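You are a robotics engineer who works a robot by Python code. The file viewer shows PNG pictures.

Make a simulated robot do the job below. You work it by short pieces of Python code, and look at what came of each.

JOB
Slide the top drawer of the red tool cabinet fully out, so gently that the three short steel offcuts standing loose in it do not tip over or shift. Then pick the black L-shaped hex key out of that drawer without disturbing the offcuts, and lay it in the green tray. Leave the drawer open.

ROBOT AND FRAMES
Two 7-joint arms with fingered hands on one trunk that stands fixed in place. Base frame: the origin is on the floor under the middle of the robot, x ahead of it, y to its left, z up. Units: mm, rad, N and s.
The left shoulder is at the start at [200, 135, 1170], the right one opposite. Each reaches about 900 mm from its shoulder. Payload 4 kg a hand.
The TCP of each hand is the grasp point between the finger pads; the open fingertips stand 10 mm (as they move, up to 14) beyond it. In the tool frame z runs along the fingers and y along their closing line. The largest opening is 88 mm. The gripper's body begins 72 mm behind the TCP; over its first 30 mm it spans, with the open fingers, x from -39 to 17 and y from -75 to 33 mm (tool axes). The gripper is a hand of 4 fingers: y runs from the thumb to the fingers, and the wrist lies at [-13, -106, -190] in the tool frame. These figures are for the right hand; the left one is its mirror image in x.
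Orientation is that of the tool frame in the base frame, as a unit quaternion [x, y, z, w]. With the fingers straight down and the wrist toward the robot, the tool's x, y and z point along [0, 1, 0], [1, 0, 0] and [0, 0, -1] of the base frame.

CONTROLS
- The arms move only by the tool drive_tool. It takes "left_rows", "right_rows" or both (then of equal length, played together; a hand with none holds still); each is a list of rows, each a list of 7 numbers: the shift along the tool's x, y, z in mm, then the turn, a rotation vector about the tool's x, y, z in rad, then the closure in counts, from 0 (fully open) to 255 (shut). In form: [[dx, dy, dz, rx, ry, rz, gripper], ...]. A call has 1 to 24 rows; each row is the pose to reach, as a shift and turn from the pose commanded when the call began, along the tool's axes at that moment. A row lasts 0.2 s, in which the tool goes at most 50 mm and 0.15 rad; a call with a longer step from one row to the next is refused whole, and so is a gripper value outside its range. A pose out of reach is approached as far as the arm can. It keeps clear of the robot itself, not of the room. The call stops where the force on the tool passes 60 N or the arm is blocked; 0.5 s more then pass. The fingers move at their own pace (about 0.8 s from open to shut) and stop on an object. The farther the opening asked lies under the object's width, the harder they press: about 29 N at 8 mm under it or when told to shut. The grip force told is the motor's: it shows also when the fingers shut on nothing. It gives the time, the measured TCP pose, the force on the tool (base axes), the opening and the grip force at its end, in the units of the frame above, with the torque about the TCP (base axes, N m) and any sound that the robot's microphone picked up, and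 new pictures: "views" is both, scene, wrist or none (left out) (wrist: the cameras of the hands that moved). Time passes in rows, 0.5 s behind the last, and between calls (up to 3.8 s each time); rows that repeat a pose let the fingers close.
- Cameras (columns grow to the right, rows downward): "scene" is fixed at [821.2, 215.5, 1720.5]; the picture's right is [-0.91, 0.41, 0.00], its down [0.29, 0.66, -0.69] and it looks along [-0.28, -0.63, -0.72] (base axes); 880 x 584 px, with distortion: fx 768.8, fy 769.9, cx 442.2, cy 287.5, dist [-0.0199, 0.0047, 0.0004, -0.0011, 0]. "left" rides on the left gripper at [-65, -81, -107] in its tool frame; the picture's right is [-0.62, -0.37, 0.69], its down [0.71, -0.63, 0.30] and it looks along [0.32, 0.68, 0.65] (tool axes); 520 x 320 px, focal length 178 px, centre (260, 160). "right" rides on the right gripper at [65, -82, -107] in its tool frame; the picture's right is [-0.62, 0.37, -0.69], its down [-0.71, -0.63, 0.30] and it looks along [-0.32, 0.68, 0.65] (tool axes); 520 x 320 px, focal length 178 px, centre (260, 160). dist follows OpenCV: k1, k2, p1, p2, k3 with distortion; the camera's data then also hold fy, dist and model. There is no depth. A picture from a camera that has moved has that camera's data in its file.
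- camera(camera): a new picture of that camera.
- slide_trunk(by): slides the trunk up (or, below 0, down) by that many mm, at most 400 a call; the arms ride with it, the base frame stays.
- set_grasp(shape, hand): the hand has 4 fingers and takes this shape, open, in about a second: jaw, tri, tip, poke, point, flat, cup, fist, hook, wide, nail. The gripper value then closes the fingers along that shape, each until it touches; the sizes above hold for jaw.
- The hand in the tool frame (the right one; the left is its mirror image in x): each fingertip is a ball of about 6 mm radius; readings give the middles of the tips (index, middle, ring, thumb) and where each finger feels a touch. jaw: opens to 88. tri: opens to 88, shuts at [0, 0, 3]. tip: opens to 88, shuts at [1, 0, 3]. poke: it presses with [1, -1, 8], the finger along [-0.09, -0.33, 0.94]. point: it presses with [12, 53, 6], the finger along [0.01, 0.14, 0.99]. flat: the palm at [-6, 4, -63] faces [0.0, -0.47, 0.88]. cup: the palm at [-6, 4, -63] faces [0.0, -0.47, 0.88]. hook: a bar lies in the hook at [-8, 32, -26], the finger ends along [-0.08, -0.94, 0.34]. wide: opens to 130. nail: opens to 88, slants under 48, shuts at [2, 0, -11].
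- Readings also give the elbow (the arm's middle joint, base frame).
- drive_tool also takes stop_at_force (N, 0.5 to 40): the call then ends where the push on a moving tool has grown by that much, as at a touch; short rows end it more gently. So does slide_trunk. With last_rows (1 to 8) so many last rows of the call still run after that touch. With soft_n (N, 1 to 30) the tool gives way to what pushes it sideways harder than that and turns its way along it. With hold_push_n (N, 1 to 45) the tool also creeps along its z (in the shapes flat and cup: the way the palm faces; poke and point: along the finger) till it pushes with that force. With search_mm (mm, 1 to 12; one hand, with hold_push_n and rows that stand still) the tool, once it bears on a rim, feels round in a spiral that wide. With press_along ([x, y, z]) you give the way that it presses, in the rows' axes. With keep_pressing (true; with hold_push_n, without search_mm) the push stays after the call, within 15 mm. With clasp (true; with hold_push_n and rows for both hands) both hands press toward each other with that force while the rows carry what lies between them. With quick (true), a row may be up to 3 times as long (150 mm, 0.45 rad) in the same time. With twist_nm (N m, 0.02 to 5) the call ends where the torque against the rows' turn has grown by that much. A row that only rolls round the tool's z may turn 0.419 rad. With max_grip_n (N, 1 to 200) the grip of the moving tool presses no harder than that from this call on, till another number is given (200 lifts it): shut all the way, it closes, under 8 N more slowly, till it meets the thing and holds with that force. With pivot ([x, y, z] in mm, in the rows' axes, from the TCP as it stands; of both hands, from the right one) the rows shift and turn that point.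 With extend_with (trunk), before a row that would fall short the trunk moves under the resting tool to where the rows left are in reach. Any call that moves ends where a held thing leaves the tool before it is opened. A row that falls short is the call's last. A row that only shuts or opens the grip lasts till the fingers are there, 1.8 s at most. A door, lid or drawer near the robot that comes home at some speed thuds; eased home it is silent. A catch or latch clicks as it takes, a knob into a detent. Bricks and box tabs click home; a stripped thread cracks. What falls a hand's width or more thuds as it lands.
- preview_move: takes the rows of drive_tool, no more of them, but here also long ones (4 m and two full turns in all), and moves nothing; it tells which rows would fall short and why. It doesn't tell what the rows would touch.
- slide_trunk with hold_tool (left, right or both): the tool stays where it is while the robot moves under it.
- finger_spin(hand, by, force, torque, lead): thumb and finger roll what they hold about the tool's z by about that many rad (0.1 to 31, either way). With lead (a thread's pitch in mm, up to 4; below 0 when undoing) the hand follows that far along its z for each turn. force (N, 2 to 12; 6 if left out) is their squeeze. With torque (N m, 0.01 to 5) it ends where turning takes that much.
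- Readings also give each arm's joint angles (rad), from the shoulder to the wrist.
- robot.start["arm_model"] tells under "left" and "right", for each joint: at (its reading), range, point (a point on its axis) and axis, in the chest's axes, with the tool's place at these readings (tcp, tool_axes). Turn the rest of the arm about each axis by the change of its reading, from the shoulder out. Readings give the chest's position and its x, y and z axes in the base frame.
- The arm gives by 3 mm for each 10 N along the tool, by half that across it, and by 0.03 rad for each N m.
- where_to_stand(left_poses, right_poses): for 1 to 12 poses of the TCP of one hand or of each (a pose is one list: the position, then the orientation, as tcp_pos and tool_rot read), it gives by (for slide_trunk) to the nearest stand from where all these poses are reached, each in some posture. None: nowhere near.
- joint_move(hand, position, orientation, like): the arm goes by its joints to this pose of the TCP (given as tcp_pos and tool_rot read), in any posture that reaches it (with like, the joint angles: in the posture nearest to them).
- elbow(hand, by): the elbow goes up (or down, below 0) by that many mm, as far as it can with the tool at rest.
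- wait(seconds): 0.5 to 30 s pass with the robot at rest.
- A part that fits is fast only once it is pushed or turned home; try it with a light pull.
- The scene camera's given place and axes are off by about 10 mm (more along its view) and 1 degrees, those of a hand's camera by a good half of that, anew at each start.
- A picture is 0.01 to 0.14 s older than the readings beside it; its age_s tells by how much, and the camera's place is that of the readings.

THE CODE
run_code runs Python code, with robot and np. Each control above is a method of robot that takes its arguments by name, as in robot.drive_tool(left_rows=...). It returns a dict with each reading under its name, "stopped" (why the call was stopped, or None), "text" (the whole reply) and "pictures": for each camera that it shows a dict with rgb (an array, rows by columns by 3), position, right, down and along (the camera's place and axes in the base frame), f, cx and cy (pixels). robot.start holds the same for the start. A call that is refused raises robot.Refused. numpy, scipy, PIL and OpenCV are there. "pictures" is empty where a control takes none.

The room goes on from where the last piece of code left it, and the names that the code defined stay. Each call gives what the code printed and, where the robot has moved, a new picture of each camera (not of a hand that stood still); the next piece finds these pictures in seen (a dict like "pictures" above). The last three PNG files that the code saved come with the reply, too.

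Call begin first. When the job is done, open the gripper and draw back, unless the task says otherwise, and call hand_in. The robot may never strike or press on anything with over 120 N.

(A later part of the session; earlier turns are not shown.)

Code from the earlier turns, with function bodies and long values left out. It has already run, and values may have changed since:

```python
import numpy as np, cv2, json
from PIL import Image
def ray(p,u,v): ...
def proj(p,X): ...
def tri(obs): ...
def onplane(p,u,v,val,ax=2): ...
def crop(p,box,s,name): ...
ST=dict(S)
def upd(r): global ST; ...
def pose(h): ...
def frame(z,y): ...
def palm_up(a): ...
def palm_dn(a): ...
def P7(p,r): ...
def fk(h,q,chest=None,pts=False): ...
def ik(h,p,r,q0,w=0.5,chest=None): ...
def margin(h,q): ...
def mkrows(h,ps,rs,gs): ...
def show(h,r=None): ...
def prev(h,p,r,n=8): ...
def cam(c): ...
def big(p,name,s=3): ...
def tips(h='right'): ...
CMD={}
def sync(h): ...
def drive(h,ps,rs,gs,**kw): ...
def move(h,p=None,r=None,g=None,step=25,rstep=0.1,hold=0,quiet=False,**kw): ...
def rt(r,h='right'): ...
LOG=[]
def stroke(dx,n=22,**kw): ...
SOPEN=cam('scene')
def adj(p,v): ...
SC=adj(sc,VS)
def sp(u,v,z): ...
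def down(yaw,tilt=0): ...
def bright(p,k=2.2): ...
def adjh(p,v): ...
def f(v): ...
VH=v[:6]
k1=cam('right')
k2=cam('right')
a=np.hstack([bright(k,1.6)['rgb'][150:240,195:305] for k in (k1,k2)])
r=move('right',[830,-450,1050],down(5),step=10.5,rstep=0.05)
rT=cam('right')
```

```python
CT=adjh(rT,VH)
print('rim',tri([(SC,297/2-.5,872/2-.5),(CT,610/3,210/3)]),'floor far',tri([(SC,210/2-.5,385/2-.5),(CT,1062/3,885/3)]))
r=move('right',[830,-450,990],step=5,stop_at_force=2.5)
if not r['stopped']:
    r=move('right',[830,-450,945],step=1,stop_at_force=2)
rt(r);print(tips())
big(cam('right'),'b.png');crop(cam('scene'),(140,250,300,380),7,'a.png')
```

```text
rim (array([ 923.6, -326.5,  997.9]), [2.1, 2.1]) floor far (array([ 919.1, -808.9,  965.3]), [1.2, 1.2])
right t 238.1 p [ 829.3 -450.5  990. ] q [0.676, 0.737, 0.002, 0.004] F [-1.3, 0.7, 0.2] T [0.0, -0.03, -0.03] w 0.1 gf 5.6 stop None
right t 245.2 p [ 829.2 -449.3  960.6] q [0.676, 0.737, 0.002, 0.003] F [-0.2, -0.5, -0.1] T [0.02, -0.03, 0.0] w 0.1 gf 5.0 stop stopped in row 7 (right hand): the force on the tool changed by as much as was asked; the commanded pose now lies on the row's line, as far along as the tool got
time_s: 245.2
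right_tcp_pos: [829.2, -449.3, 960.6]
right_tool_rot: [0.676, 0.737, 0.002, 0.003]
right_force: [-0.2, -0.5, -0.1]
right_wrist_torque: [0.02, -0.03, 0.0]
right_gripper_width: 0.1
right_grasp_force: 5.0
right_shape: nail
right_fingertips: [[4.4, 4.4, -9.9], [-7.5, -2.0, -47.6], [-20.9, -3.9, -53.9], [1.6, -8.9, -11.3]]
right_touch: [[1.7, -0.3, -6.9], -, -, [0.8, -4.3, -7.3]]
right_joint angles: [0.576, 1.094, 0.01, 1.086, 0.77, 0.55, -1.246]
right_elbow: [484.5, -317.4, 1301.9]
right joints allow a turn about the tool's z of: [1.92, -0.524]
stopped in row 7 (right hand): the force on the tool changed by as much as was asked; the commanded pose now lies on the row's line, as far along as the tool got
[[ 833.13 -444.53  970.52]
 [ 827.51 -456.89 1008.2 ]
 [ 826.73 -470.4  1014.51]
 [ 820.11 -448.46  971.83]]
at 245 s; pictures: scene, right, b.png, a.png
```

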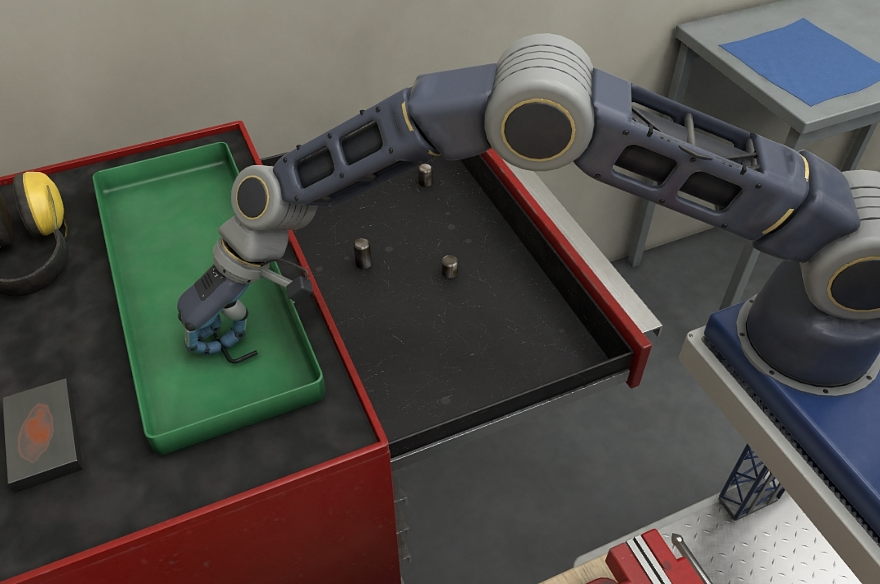

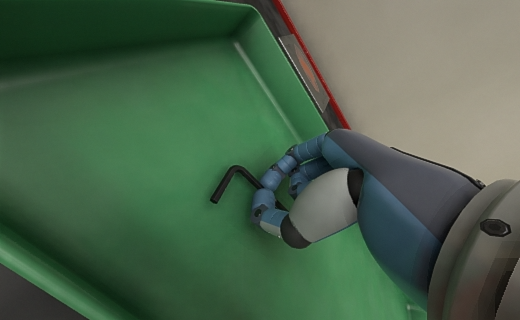

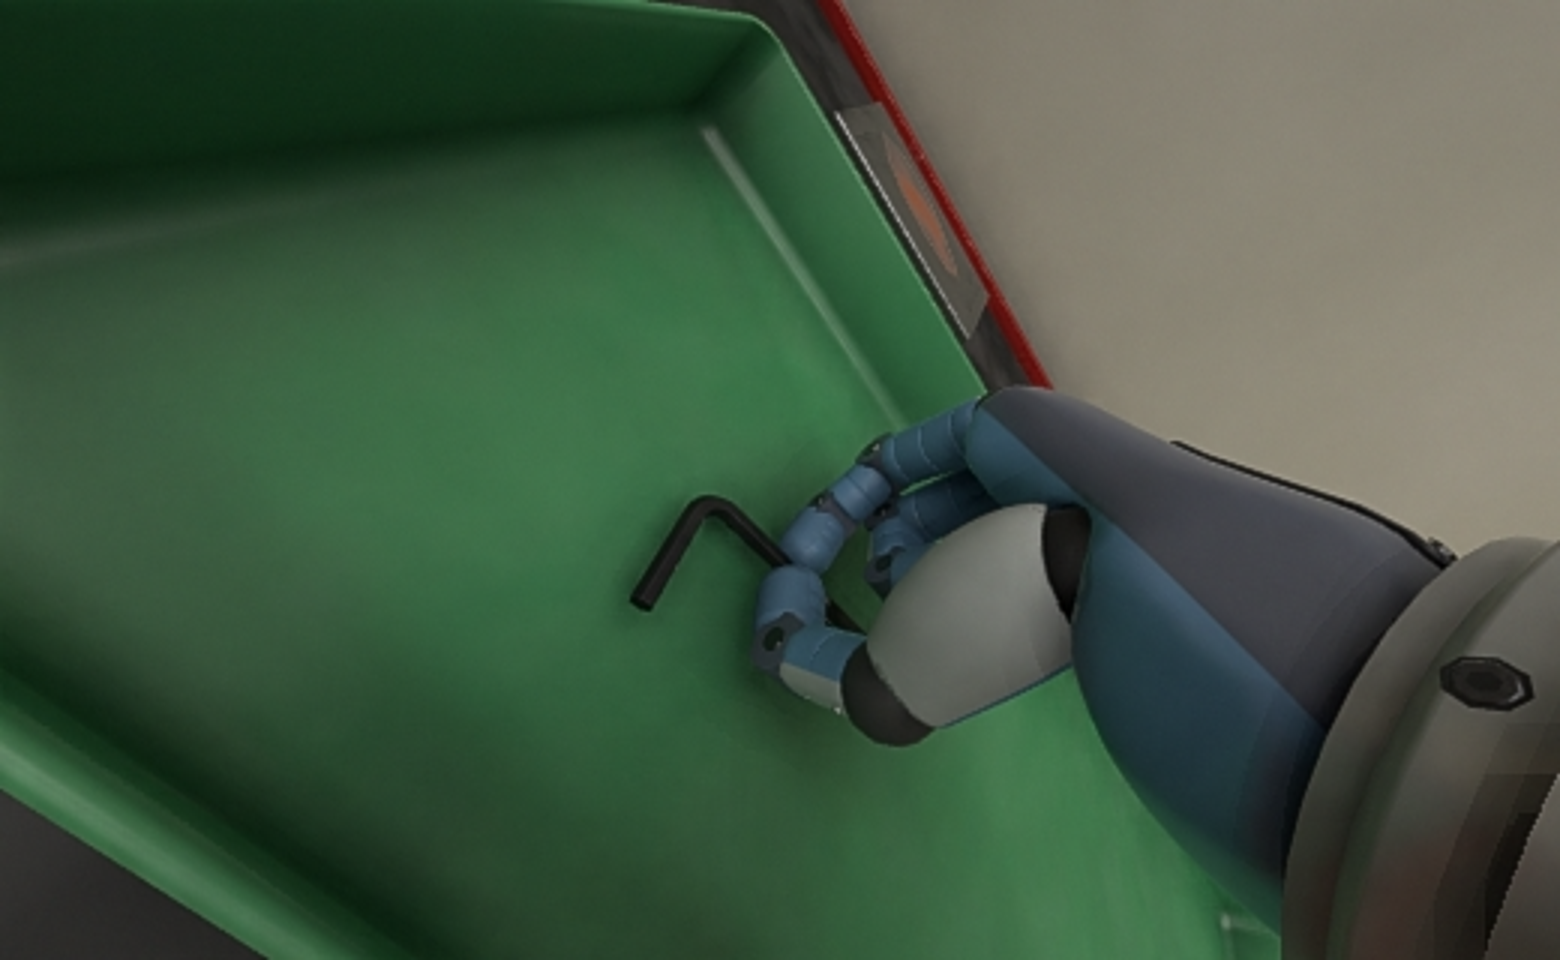

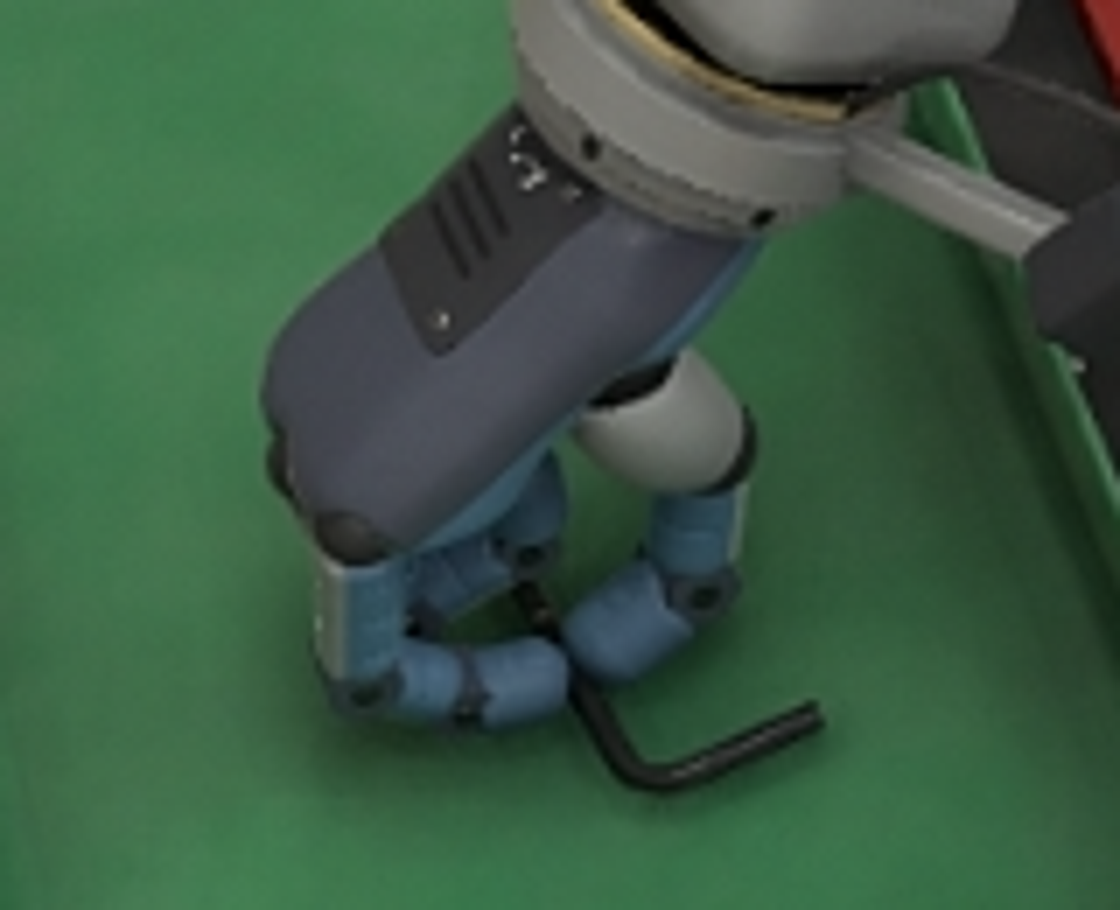

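```python
r=move('right',g=205,hold=5);print(ST['right_fingertips'],r.get('right_touch'))
r=move('right',CMD['right'][0]+[0,0,24],step=3);print(r.get('right_touch'))
r=move('right',[825,-450,1100],step=12)
big(cam('right'),'b.png')
```

```text
right t 247.2 p [ 829.3 -449.2  960.4] q [0.676, 0.737, 0.002, 0.004] F [-0.3, -0.1, 0.3] T [-0.02, -0.04, 0.0] w 18.1 gf 0.0 stop None
[[1.7, 14.8, -11.1], [-7.4, -2.3, -39.9], [-20.5, -6.0, -47.1], [2.0, -16.1, -11.6]] None
right t 249.0 p [ 828.8 -448.1  984.1] q [0.676, 0.737, 0.002, 0.004] F [0.1, -0.4, 0.9] T [0.01, 0.01, 0.04] w 18.1 gf 0.0 stop None
None
right t 251.5 p [ 826.9 -450.1 1100.9] q [0.676, 0.737, 0.0, 0.0] F [0.3, 0.8, 0.6] T [0.0, 0.01, -0.01] w 18.1 gf 0.2 stop None
at 251 s; pictures: scene, right, b.png
```

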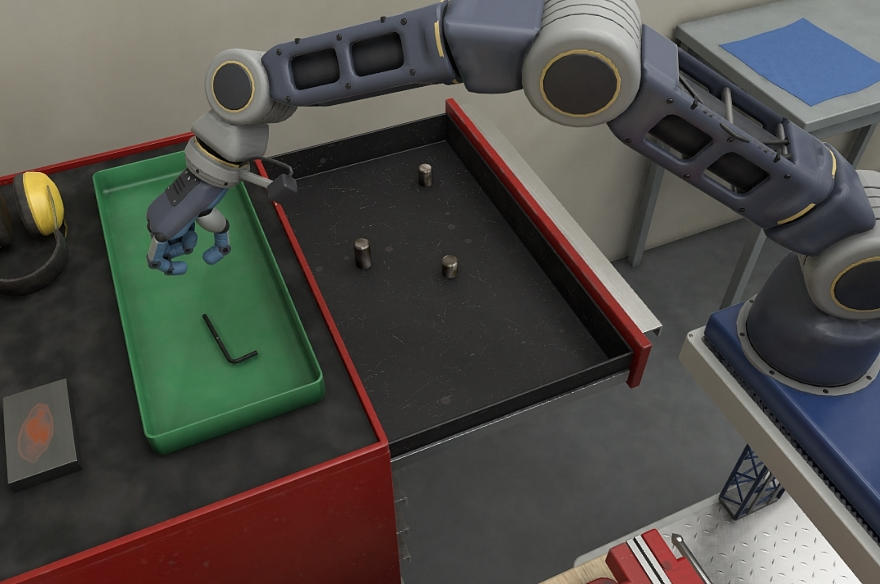

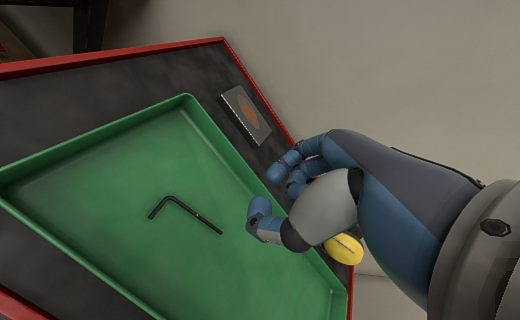

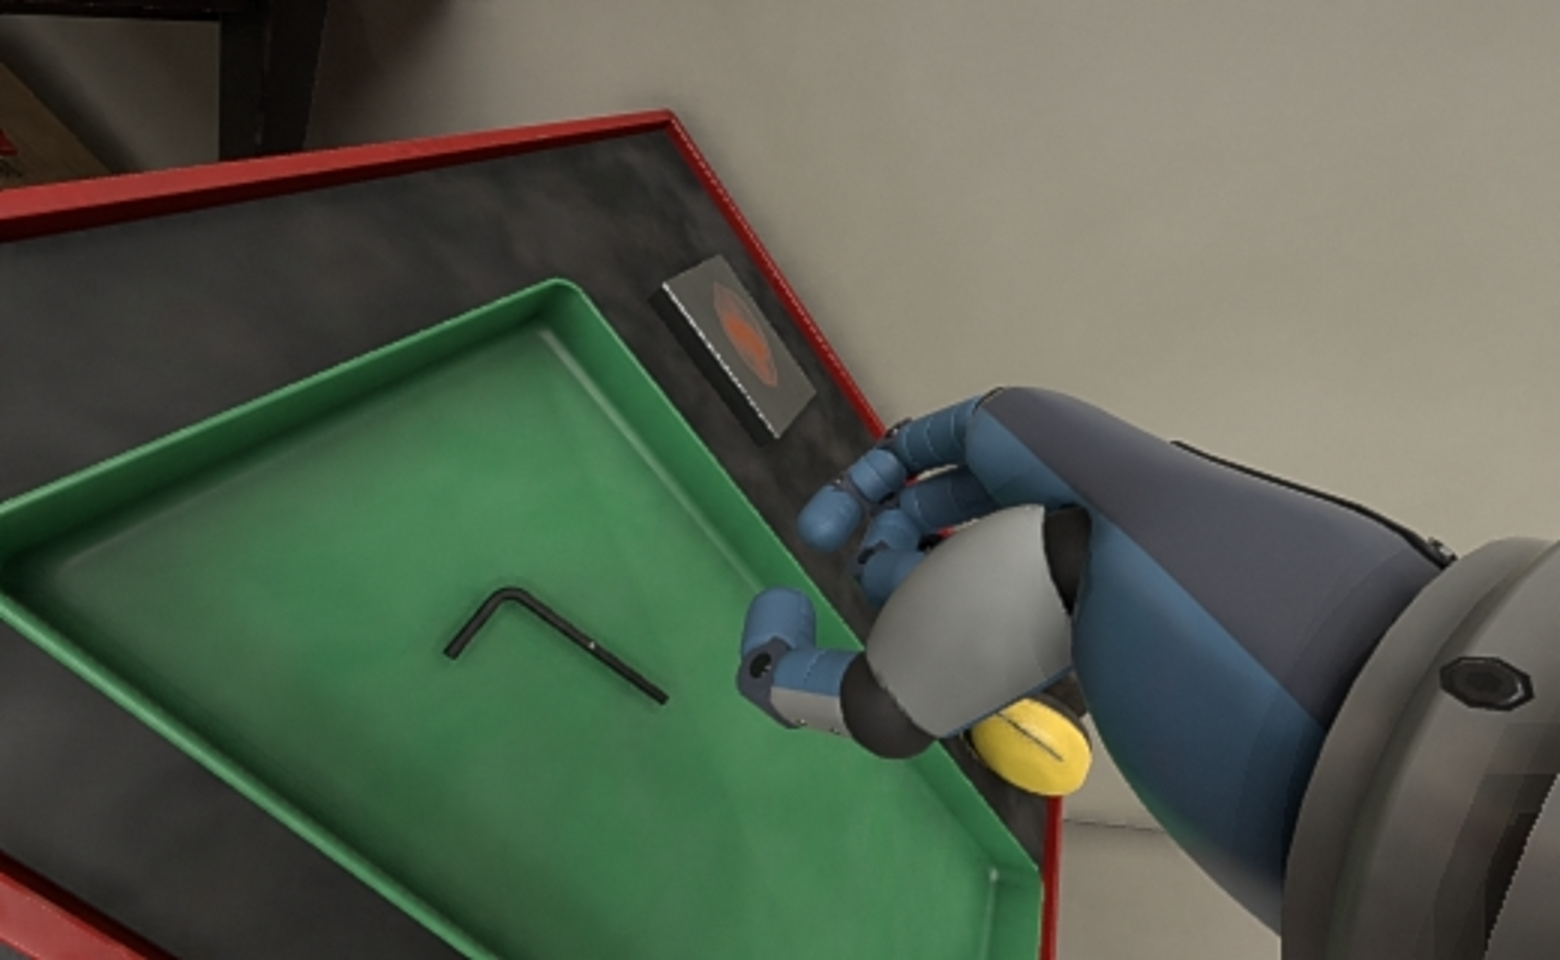

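```python
move('right',[700,-470,1180],g=0,step=15)
prev('right',[380,-500,1200],down(5))
move('right',[380,-500,1200],step=20)
upd(robot.wait(seconds=2));SF=cam('scene')
g=lambda p:cv2.cvtColor(p['rgb'],cv2.COLOR_RGB2GRAY).astype(np.float32)
def shift(a,b,c,w=16):
    x,y=c;A=a[y-w:y+w,x-w:x+w];B=b[y-w:y+w,x-w:x+w];M=np.eye(2,3,dtype=np.float32)
    return cv2.findTransformECC(A,B,M,cv2.MOTION_TRANSLATION)[1][:,2].round(2)
for n,c in dict(cut1=(425,175),cut2=(362,253),cut3=(450,266),front=(645,345),tray=(318,385)).items(): print(n,shift(g(SOPEN),g(SF),c))
# floor rectified in the drawer's own frame, early in the pull against now
def rect(p,xt):
    xs=np.arange(390,640,.5)+(xt-299);ys=np.arange(-860,-500,.5);XX,YY=np.meshgrid(xs,ys)
    uv=proj(SC,np.c_[XX.ravel(),YY.ravel(),np.full(XX.size,853.)]).reshape(*XX.shape,2).astype(np.float32)
    return cv2.remap(bright(p,1.6)['rgb'],uv[...,0],uv[...,1],cv2.INTER_CUBIC)[:,::-1]
print([l[0][0] for l in LOG])
Image.fromarray(np.hstack([rect(LOG[2][1],LOG[2][0][0]),rect(LOG[8][1],LOG[8][0][0]),rect(SF,299)])).save('a.png')
a=np.hstack([bright(LOG[i][2],1.8)['rgb'][135:230,150:280] for i in (0,4,12)]);Image.fromarray(a).resize((a.shape[1]*4,a.shape[0]*4),Image.BICUBIC).save('b.png')
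```

```text
right t 253.8 p [ 701.1 -469.8 1180.9] q [0.677, 0.736, 0.0, 0.001] F [0.3, 0.0, 0.0] T [0.01, -0.01, 0.02] w 81.2 gf 0.0 stop None
every row is in reach
right fingertips at the last pose, as now bent (base frame): [[428.0, -497.0, 1197.0], [377.0, -508.0, 1239.0], [376.0, -522.0, 1246.0], [330.0, -505.0, 1198.0]]
right t 257.8 p [ 381.  -496.7 1203.4] q [0.676, 0.737, 0.0, 0.001] F [0.6, 0.9, 0.5] T [0.01, -0.02, -0.02] w 81.2 gf 0.1 stop None
cut1 [0.   0.02]
cut2 [-0.06 -0.04]
cut3 [0.48 0.31]
front [-0.08  0.05]
tray [ 0.01 -0.02]
[np.float64(556.2), np.float64(527.5), np.float64(499.4), np.float64(471.5), np.float64(444.9), np.float64(423.6), np.float64(404.4), np.float64(382.9), np.float64(365.2), np.float64(342.5), np.float64(331.7), np.float64(317.2), np.float64(304.7), np.float64(299.3)]
at 260 s; pictures: scene, right, a.png, b.png
```

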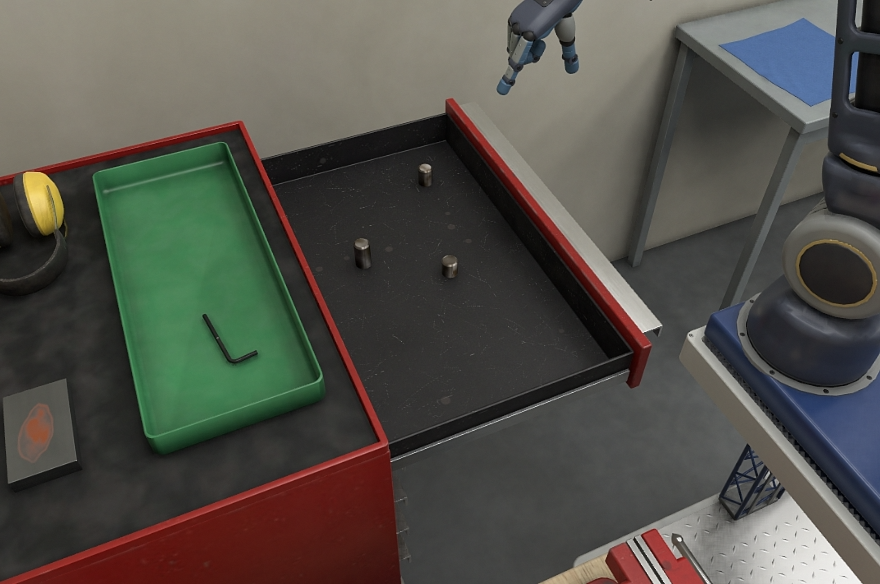

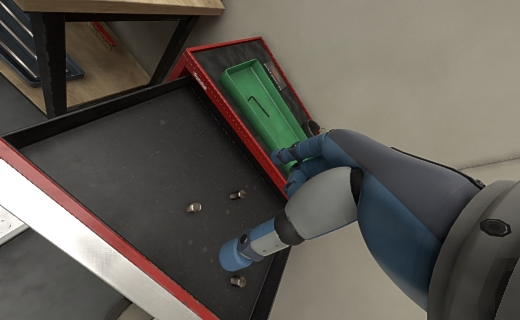

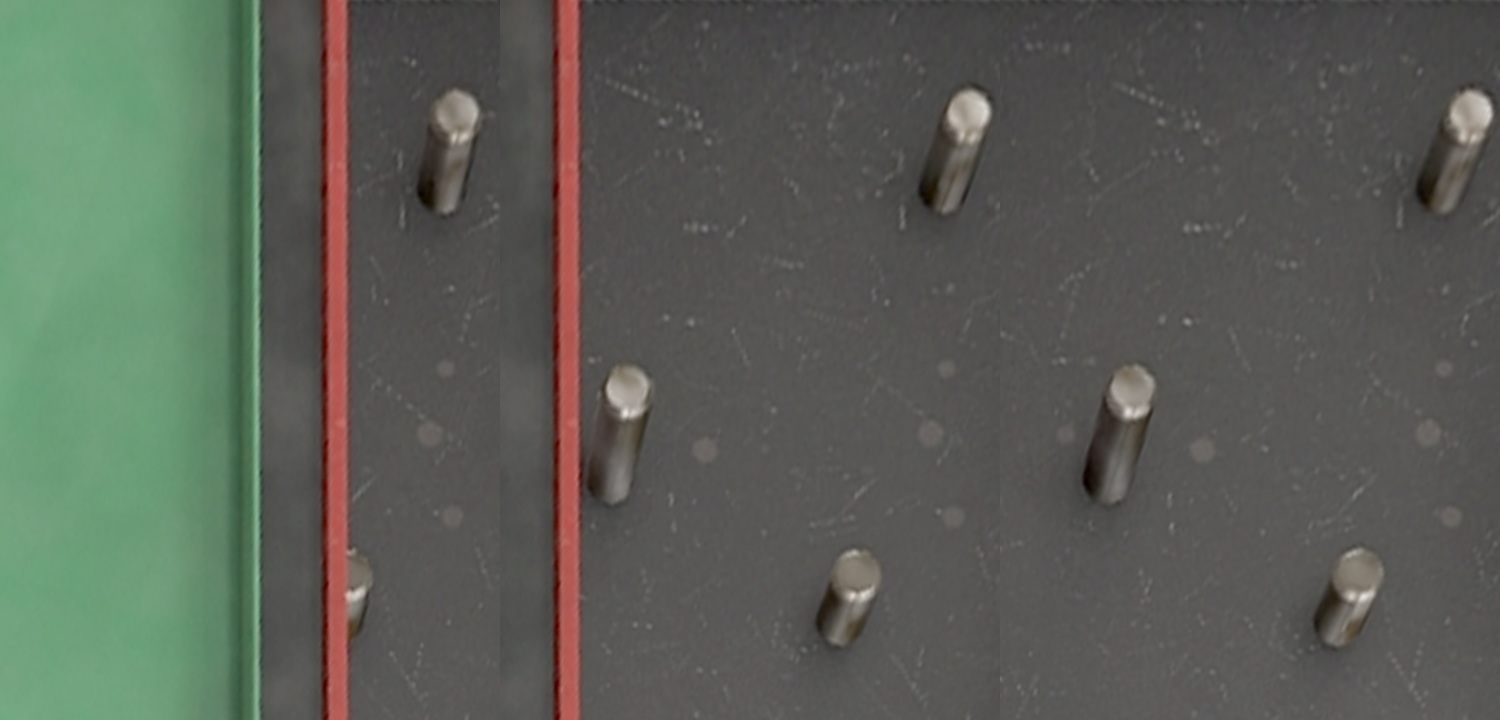

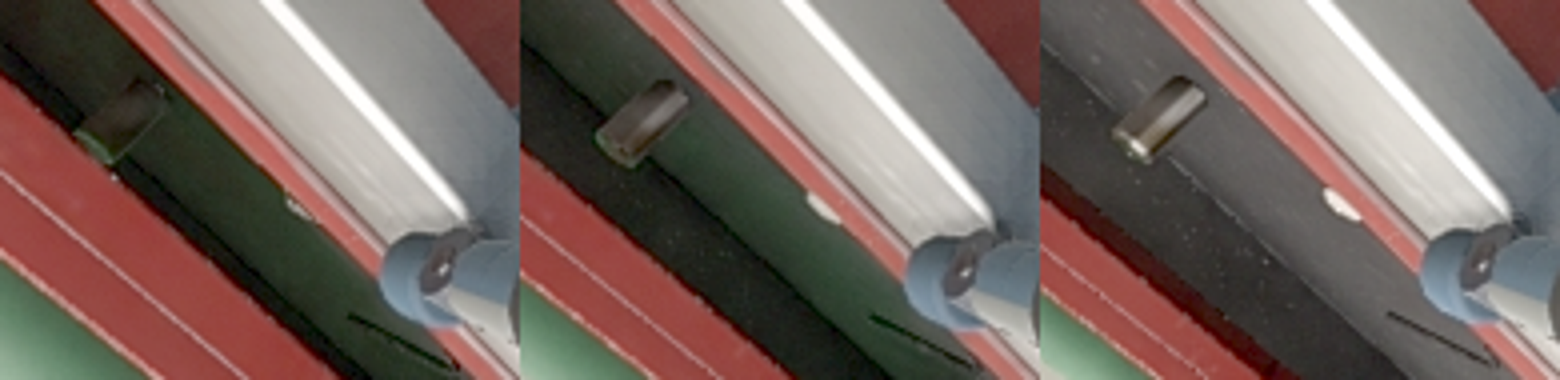

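```python
a=np.hstack([bright(p,1.6)['rgb'][248:286,432:468] for p in (LOG[-1][1],SOPEN,SF)]);Image.fromarray(a).resize((a.shape[1]*14,a.shape[0]*14),Image.BICUBIC).save('a.png')
print(shift(g(LOG[-1][1]),g(SF),(450,266)),shift(g(LOG[-1][1]),g(SOPEN),(450,266)))
```

```text
[0.56 0.42] [0.09 0.07]
at 260 s; pictures: a.png
```

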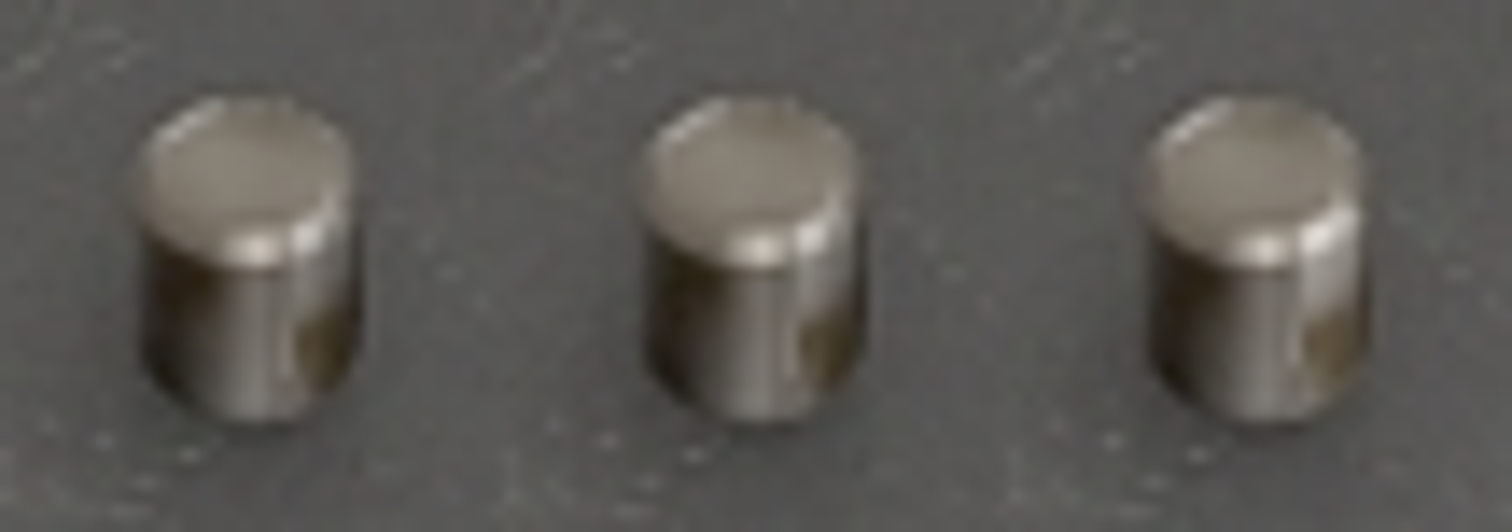

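Request:
hand_in()

```text
Handed in.
```

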